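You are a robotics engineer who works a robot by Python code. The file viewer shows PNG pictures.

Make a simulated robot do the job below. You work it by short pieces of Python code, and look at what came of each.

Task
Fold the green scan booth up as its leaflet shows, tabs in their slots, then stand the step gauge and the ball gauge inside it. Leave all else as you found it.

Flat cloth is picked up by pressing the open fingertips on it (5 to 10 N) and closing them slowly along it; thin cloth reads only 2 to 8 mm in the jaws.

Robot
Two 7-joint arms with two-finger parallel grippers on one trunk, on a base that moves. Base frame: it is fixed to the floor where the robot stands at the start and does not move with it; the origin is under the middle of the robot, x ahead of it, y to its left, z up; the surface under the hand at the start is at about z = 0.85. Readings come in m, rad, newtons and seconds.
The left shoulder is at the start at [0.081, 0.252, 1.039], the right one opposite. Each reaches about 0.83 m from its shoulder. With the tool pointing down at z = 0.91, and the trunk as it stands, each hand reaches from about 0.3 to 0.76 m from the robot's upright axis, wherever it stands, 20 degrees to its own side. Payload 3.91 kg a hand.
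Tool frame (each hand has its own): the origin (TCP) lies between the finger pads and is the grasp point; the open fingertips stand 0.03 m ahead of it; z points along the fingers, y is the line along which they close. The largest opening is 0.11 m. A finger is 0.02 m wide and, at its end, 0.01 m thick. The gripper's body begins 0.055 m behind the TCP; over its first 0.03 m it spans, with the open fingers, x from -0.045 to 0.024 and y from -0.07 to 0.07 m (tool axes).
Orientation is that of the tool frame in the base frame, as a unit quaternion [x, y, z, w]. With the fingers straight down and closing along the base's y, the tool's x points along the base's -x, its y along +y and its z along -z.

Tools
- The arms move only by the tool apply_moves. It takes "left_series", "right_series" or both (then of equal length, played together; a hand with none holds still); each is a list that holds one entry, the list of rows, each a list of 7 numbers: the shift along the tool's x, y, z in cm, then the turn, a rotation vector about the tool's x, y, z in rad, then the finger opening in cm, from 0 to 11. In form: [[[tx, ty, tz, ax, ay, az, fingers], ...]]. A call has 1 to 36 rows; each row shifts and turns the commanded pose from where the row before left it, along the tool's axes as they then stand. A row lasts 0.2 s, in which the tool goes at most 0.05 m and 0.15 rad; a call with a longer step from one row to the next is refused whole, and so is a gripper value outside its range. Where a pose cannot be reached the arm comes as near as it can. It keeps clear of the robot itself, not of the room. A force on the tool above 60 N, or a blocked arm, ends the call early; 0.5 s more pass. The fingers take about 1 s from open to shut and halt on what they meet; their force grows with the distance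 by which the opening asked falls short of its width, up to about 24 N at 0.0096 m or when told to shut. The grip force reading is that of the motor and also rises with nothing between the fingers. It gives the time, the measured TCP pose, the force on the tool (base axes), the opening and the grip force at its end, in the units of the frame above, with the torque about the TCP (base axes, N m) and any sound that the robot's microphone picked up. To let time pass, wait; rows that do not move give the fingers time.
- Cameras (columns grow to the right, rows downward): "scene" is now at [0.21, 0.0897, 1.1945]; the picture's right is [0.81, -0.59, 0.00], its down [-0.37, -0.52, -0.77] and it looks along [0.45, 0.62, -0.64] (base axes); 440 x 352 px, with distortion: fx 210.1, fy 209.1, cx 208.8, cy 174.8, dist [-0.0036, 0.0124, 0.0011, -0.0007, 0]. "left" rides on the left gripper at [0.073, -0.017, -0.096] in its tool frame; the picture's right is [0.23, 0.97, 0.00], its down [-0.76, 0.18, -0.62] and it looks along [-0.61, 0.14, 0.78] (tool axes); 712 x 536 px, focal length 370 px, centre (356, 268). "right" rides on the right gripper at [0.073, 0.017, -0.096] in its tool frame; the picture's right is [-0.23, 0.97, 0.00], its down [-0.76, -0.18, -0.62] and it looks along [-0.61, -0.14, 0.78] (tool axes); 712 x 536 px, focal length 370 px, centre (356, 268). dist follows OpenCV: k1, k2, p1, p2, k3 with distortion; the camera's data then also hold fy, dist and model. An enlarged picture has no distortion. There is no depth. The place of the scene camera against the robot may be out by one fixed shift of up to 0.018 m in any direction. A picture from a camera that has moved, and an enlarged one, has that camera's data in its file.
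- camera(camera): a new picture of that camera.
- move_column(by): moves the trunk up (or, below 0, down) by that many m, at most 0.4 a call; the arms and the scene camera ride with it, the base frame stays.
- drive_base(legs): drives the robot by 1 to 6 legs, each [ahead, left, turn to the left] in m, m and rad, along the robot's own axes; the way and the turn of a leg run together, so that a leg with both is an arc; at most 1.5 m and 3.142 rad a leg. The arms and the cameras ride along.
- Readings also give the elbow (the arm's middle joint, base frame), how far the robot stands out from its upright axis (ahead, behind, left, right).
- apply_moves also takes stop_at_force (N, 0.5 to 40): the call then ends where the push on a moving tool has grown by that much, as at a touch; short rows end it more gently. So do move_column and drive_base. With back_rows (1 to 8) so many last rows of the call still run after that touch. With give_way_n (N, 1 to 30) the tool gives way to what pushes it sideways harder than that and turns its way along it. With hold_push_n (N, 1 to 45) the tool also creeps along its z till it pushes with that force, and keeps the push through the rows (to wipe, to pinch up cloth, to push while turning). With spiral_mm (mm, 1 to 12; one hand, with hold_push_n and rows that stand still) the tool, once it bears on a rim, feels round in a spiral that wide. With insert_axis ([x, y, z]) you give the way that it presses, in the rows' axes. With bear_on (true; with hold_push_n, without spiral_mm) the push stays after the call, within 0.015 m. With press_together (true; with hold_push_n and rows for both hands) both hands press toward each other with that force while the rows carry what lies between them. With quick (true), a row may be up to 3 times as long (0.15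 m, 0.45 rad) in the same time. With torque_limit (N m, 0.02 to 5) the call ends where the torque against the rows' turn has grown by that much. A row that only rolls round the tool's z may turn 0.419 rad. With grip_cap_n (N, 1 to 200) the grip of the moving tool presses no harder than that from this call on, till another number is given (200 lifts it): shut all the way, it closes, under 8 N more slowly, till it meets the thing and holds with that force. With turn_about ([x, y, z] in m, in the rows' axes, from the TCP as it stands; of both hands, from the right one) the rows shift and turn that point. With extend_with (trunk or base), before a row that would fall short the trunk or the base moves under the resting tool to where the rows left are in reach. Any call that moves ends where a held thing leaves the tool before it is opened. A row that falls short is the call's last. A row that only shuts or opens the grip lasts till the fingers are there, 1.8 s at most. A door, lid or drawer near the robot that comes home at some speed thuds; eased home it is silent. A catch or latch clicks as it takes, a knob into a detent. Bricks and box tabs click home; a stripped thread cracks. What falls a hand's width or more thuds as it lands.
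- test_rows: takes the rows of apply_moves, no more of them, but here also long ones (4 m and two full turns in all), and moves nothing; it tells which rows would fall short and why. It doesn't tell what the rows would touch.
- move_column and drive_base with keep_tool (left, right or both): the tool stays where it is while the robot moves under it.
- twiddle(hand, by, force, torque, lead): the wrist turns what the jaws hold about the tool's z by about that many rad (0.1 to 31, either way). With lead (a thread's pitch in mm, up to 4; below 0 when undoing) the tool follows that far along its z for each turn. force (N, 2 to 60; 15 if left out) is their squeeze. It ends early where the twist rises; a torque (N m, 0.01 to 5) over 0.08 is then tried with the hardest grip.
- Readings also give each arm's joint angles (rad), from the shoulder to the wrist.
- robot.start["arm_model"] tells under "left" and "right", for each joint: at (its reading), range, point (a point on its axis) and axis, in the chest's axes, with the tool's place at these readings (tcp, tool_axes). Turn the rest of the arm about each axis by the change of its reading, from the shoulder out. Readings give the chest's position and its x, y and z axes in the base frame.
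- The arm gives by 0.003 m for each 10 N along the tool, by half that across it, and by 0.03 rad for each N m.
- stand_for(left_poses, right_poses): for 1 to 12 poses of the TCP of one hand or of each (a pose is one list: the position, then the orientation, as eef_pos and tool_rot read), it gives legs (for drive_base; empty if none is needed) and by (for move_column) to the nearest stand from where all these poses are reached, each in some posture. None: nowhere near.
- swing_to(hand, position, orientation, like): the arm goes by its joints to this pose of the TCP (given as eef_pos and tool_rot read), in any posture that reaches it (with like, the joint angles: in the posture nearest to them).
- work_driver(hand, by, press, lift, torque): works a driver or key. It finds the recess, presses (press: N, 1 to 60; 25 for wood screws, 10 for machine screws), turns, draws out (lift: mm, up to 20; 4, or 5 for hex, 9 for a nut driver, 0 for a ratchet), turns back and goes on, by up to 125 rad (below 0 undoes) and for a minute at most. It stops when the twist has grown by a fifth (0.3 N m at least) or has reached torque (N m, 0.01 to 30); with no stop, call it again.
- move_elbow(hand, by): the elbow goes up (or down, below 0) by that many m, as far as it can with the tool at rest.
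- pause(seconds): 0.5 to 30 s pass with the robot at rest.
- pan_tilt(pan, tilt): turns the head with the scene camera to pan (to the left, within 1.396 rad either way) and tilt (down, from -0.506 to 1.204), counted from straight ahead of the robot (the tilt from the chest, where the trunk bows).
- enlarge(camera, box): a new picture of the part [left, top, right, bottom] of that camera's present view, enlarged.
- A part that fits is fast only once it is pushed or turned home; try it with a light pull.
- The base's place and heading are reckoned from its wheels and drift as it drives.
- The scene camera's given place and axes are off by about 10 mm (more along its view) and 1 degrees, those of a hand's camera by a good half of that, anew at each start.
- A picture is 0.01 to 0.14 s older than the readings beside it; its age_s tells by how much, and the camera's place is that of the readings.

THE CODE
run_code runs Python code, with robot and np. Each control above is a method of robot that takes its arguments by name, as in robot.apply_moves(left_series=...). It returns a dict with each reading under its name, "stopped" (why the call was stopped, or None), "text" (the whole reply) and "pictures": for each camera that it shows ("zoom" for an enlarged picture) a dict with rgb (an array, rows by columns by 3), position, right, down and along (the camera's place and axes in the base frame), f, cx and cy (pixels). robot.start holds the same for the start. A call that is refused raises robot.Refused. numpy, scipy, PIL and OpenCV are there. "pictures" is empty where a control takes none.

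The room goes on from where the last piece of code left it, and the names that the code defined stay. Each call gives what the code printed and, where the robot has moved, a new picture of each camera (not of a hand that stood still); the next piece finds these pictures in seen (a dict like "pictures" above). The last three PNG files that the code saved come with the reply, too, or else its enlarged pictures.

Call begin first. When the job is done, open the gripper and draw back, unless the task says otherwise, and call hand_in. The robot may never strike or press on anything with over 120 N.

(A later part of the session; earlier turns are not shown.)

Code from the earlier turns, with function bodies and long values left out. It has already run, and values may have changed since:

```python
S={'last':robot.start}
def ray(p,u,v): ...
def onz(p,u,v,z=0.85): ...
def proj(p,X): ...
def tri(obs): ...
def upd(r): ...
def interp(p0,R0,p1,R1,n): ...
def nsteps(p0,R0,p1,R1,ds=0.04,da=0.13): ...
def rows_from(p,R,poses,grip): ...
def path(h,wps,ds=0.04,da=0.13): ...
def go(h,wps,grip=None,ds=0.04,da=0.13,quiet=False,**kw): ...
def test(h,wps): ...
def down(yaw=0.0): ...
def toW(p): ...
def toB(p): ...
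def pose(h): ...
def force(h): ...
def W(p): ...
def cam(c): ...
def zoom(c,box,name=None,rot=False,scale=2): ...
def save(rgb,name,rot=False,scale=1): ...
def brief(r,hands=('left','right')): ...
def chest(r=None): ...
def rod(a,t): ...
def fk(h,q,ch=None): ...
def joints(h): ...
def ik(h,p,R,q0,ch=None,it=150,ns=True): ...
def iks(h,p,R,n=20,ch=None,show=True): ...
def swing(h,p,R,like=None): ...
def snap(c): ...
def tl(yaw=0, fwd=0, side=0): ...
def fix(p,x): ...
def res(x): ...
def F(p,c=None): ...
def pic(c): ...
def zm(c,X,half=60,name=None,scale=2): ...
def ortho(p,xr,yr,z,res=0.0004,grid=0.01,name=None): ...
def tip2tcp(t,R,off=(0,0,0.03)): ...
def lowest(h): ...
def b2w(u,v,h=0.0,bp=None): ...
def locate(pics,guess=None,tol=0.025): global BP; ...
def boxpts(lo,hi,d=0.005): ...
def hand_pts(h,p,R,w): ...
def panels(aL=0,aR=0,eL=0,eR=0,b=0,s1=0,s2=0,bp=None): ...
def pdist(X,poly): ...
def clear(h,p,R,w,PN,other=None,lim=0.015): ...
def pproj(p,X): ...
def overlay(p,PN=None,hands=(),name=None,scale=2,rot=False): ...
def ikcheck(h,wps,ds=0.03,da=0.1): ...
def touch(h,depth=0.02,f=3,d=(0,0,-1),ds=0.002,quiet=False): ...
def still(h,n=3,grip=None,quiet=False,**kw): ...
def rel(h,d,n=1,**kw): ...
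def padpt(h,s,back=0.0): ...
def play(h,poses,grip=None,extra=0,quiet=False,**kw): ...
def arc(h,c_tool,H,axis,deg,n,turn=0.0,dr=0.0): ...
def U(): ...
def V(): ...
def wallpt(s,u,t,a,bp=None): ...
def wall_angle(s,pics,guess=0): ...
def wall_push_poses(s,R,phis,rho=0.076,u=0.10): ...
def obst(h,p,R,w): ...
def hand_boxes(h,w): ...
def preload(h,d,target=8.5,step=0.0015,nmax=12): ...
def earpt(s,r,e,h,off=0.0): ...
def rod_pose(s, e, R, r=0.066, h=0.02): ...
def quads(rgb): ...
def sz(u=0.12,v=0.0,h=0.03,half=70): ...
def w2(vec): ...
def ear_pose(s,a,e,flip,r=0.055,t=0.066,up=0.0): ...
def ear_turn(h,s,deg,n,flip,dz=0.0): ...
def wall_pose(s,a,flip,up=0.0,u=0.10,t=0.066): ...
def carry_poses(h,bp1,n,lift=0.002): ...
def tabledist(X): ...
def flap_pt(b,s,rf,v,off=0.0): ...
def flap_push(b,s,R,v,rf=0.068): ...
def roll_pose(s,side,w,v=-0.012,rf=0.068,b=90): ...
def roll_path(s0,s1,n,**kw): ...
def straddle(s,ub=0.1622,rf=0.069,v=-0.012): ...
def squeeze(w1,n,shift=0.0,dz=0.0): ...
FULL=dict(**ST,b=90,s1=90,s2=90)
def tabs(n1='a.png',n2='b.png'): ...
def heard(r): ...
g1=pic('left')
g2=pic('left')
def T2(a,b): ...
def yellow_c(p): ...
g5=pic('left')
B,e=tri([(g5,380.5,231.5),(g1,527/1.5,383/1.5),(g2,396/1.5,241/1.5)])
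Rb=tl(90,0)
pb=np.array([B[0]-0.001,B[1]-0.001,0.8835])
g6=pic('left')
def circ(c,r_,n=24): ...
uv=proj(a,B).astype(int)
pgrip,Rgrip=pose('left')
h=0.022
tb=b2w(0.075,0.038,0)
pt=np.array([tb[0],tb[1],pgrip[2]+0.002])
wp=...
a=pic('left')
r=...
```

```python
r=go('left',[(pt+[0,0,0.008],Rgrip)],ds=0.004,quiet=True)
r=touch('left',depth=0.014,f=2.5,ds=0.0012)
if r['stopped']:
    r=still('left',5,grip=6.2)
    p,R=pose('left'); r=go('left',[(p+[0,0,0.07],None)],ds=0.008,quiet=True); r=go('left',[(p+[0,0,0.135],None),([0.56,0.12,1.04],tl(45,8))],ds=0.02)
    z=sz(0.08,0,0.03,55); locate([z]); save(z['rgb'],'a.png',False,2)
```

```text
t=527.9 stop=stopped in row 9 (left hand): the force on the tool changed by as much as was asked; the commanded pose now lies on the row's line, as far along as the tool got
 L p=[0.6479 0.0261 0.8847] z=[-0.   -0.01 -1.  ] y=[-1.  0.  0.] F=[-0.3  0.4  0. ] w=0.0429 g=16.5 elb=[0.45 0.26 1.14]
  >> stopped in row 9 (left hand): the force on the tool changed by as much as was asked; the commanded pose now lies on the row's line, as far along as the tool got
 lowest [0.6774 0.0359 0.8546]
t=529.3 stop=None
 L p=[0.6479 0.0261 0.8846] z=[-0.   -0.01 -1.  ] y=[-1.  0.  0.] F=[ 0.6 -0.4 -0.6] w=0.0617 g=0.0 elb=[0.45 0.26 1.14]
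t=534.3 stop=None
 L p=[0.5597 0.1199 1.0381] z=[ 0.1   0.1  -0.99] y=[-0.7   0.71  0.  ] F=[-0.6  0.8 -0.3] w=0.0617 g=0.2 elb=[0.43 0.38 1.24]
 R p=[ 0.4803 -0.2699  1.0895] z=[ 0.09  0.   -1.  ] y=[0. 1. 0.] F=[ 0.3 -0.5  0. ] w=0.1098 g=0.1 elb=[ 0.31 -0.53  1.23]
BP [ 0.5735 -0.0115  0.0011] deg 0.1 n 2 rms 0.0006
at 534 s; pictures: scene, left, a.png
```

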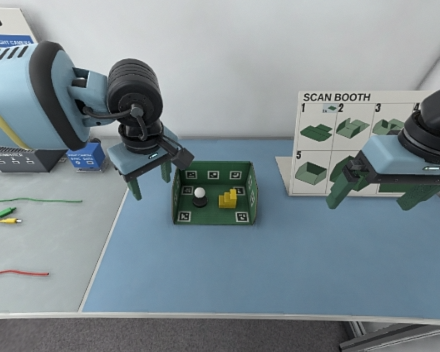

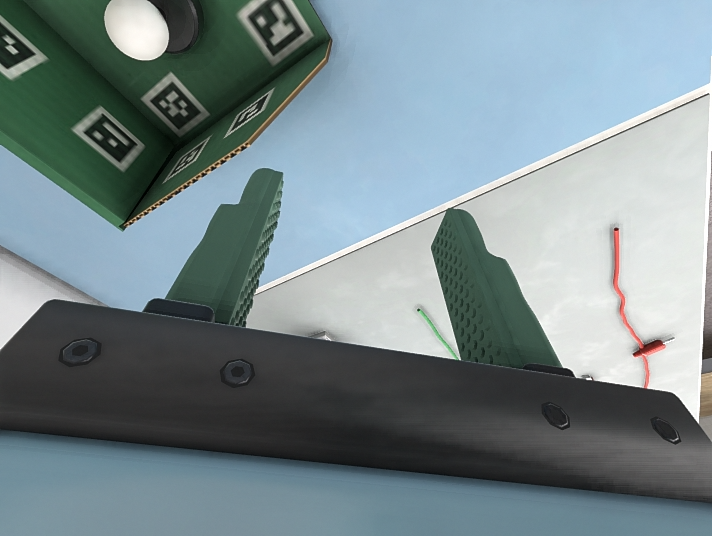

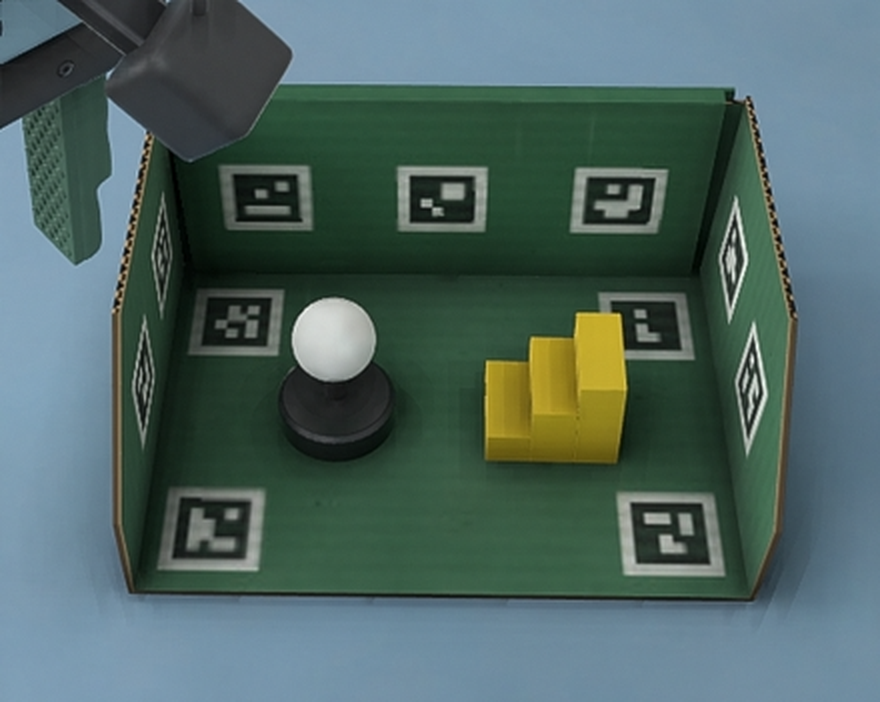

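```python
r=go('left',[([0.52,0.03,1.03],tl(-10,25)),([0.53,0.004,0.985],tl(-13,32))],grip=11,ds=0.02,quiet=True)
r=upd(robot.pause(seconds=15)); print(heard(r))
z=zm('left',b2w(0.11,0,0.03),170); save(z['rgb'],'a.png',True,1.7)
r=go('left',[([0.50,0.10,1.06],tl(-5,15)),([0.46,0.27,1.12],tl(0,0))],ds=0.03,quiet=True)
r=go('right',[([0.47,-0.25,1.13],tl(0,0))],ds=0.03,quiet=True)
r=upd(robot.drive_base(legs=[[-0.08,0,0]])); upd(robot.pan_tilt(pan=0,tilt=0.65)); brief(S['last'])
s=pic('scene'); save(s['rgb'],'b.png',False,2)
z=sz(0.08,0,0.03,45); locate([z]); overlay(z,None,(),'c.png',2); wall_angle(1,[z]); wall_angle(-1,[z])
```

```text
[]
t=558.4 stop=None
 L p=[0.3803 0.2723 1.117 ] z=[ 0. -0. -1.] y=[-0.  1. -0.] F=[ 0.6 -1.  -0.7] w=0.1095 g=0.0 elb=[0.22 0.53 1.25]
 R p=[ 0.3918 -0.247   1.1304] z=[ 0.  0. -1.] y=[-0.  1.  0.] F=[ 0.1 -0.2 -0.2] w=0.1098 g=0.0 elb=[ 0.24 -0.51  1.26]
BP [ 0.5742 -0.0112  0.0019] deg 0.1 n 2 rms 0.0007
wall 1 []
wall -1 [('scene', np.float64(88.5), np.float64(1.5))]
at 558 s; pictures: scene, right, left, a.png, b.png, c.png
```

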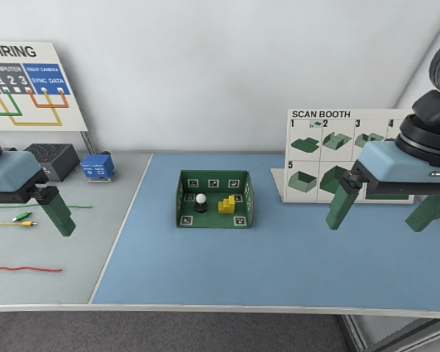

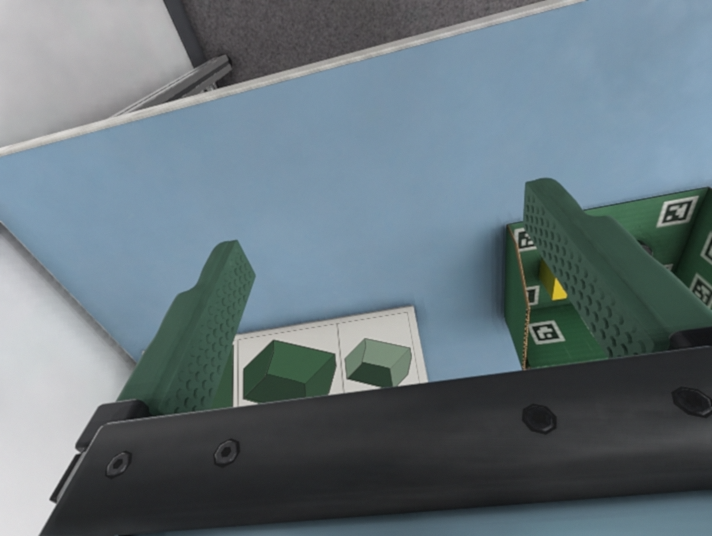

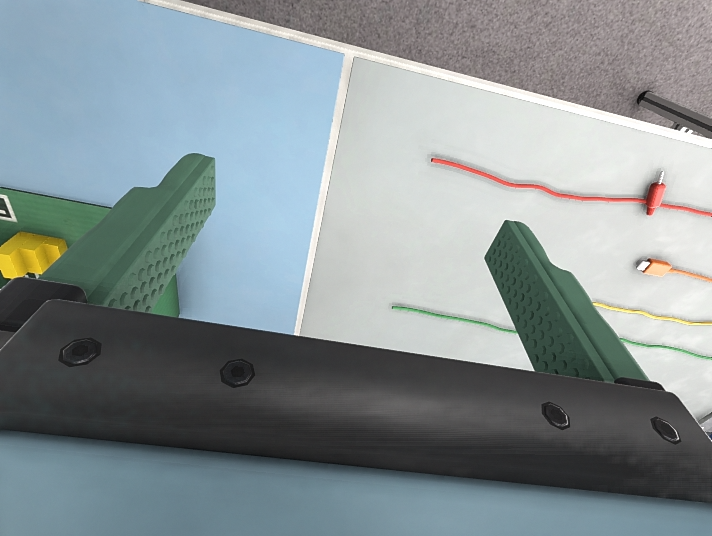

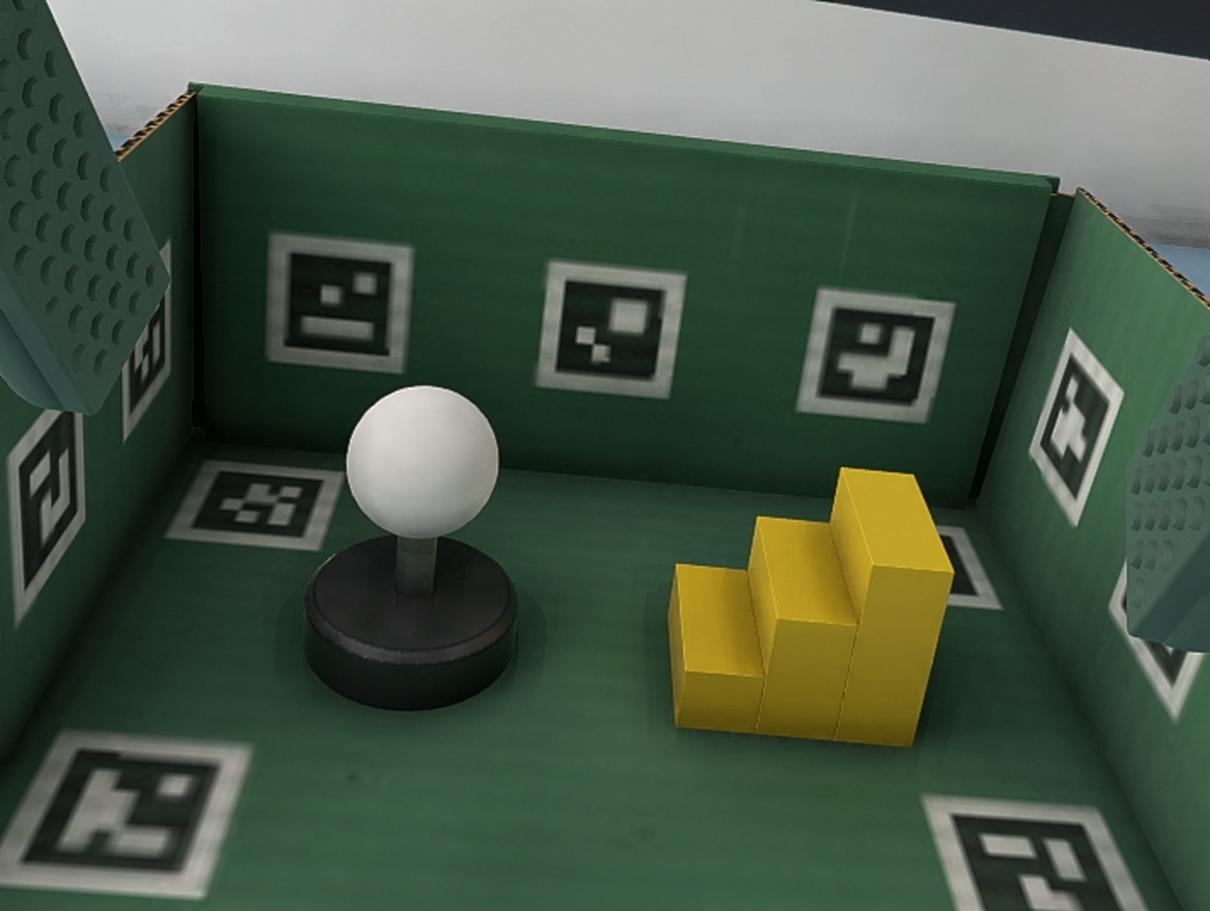

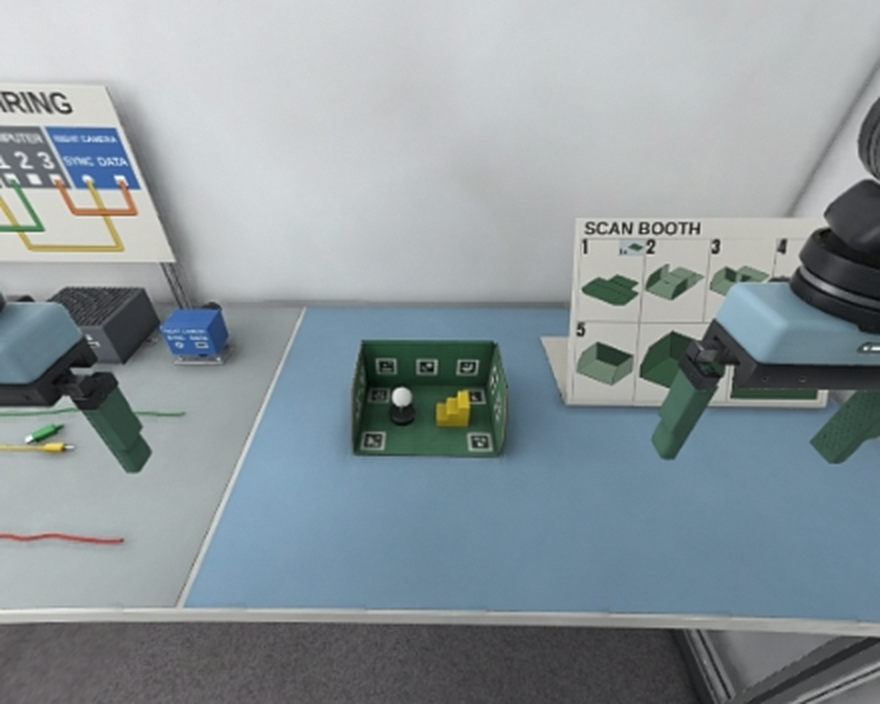

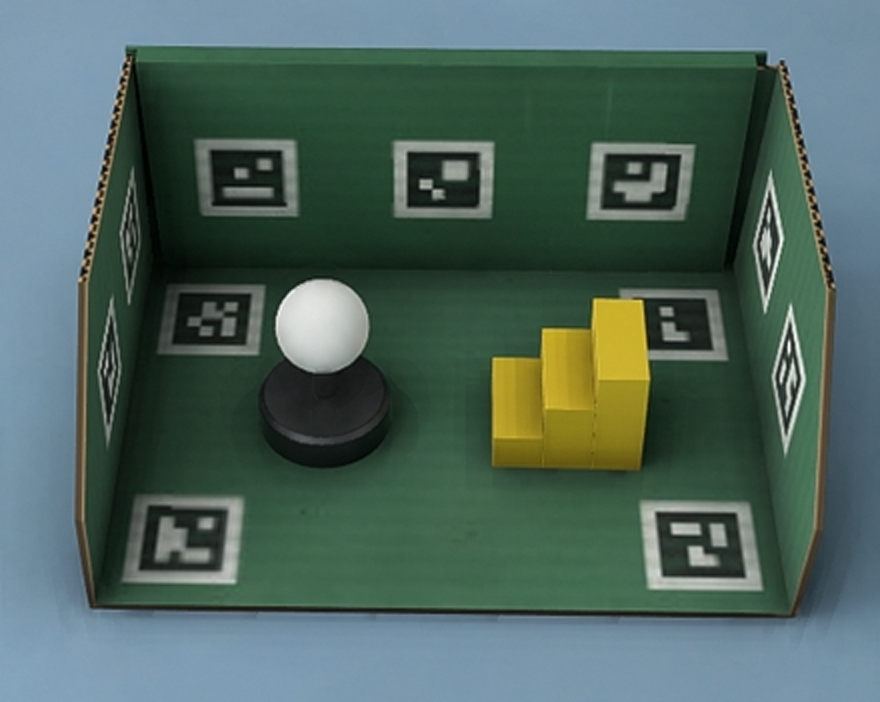

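Request:
hand_in()

```text
Handed in.
```

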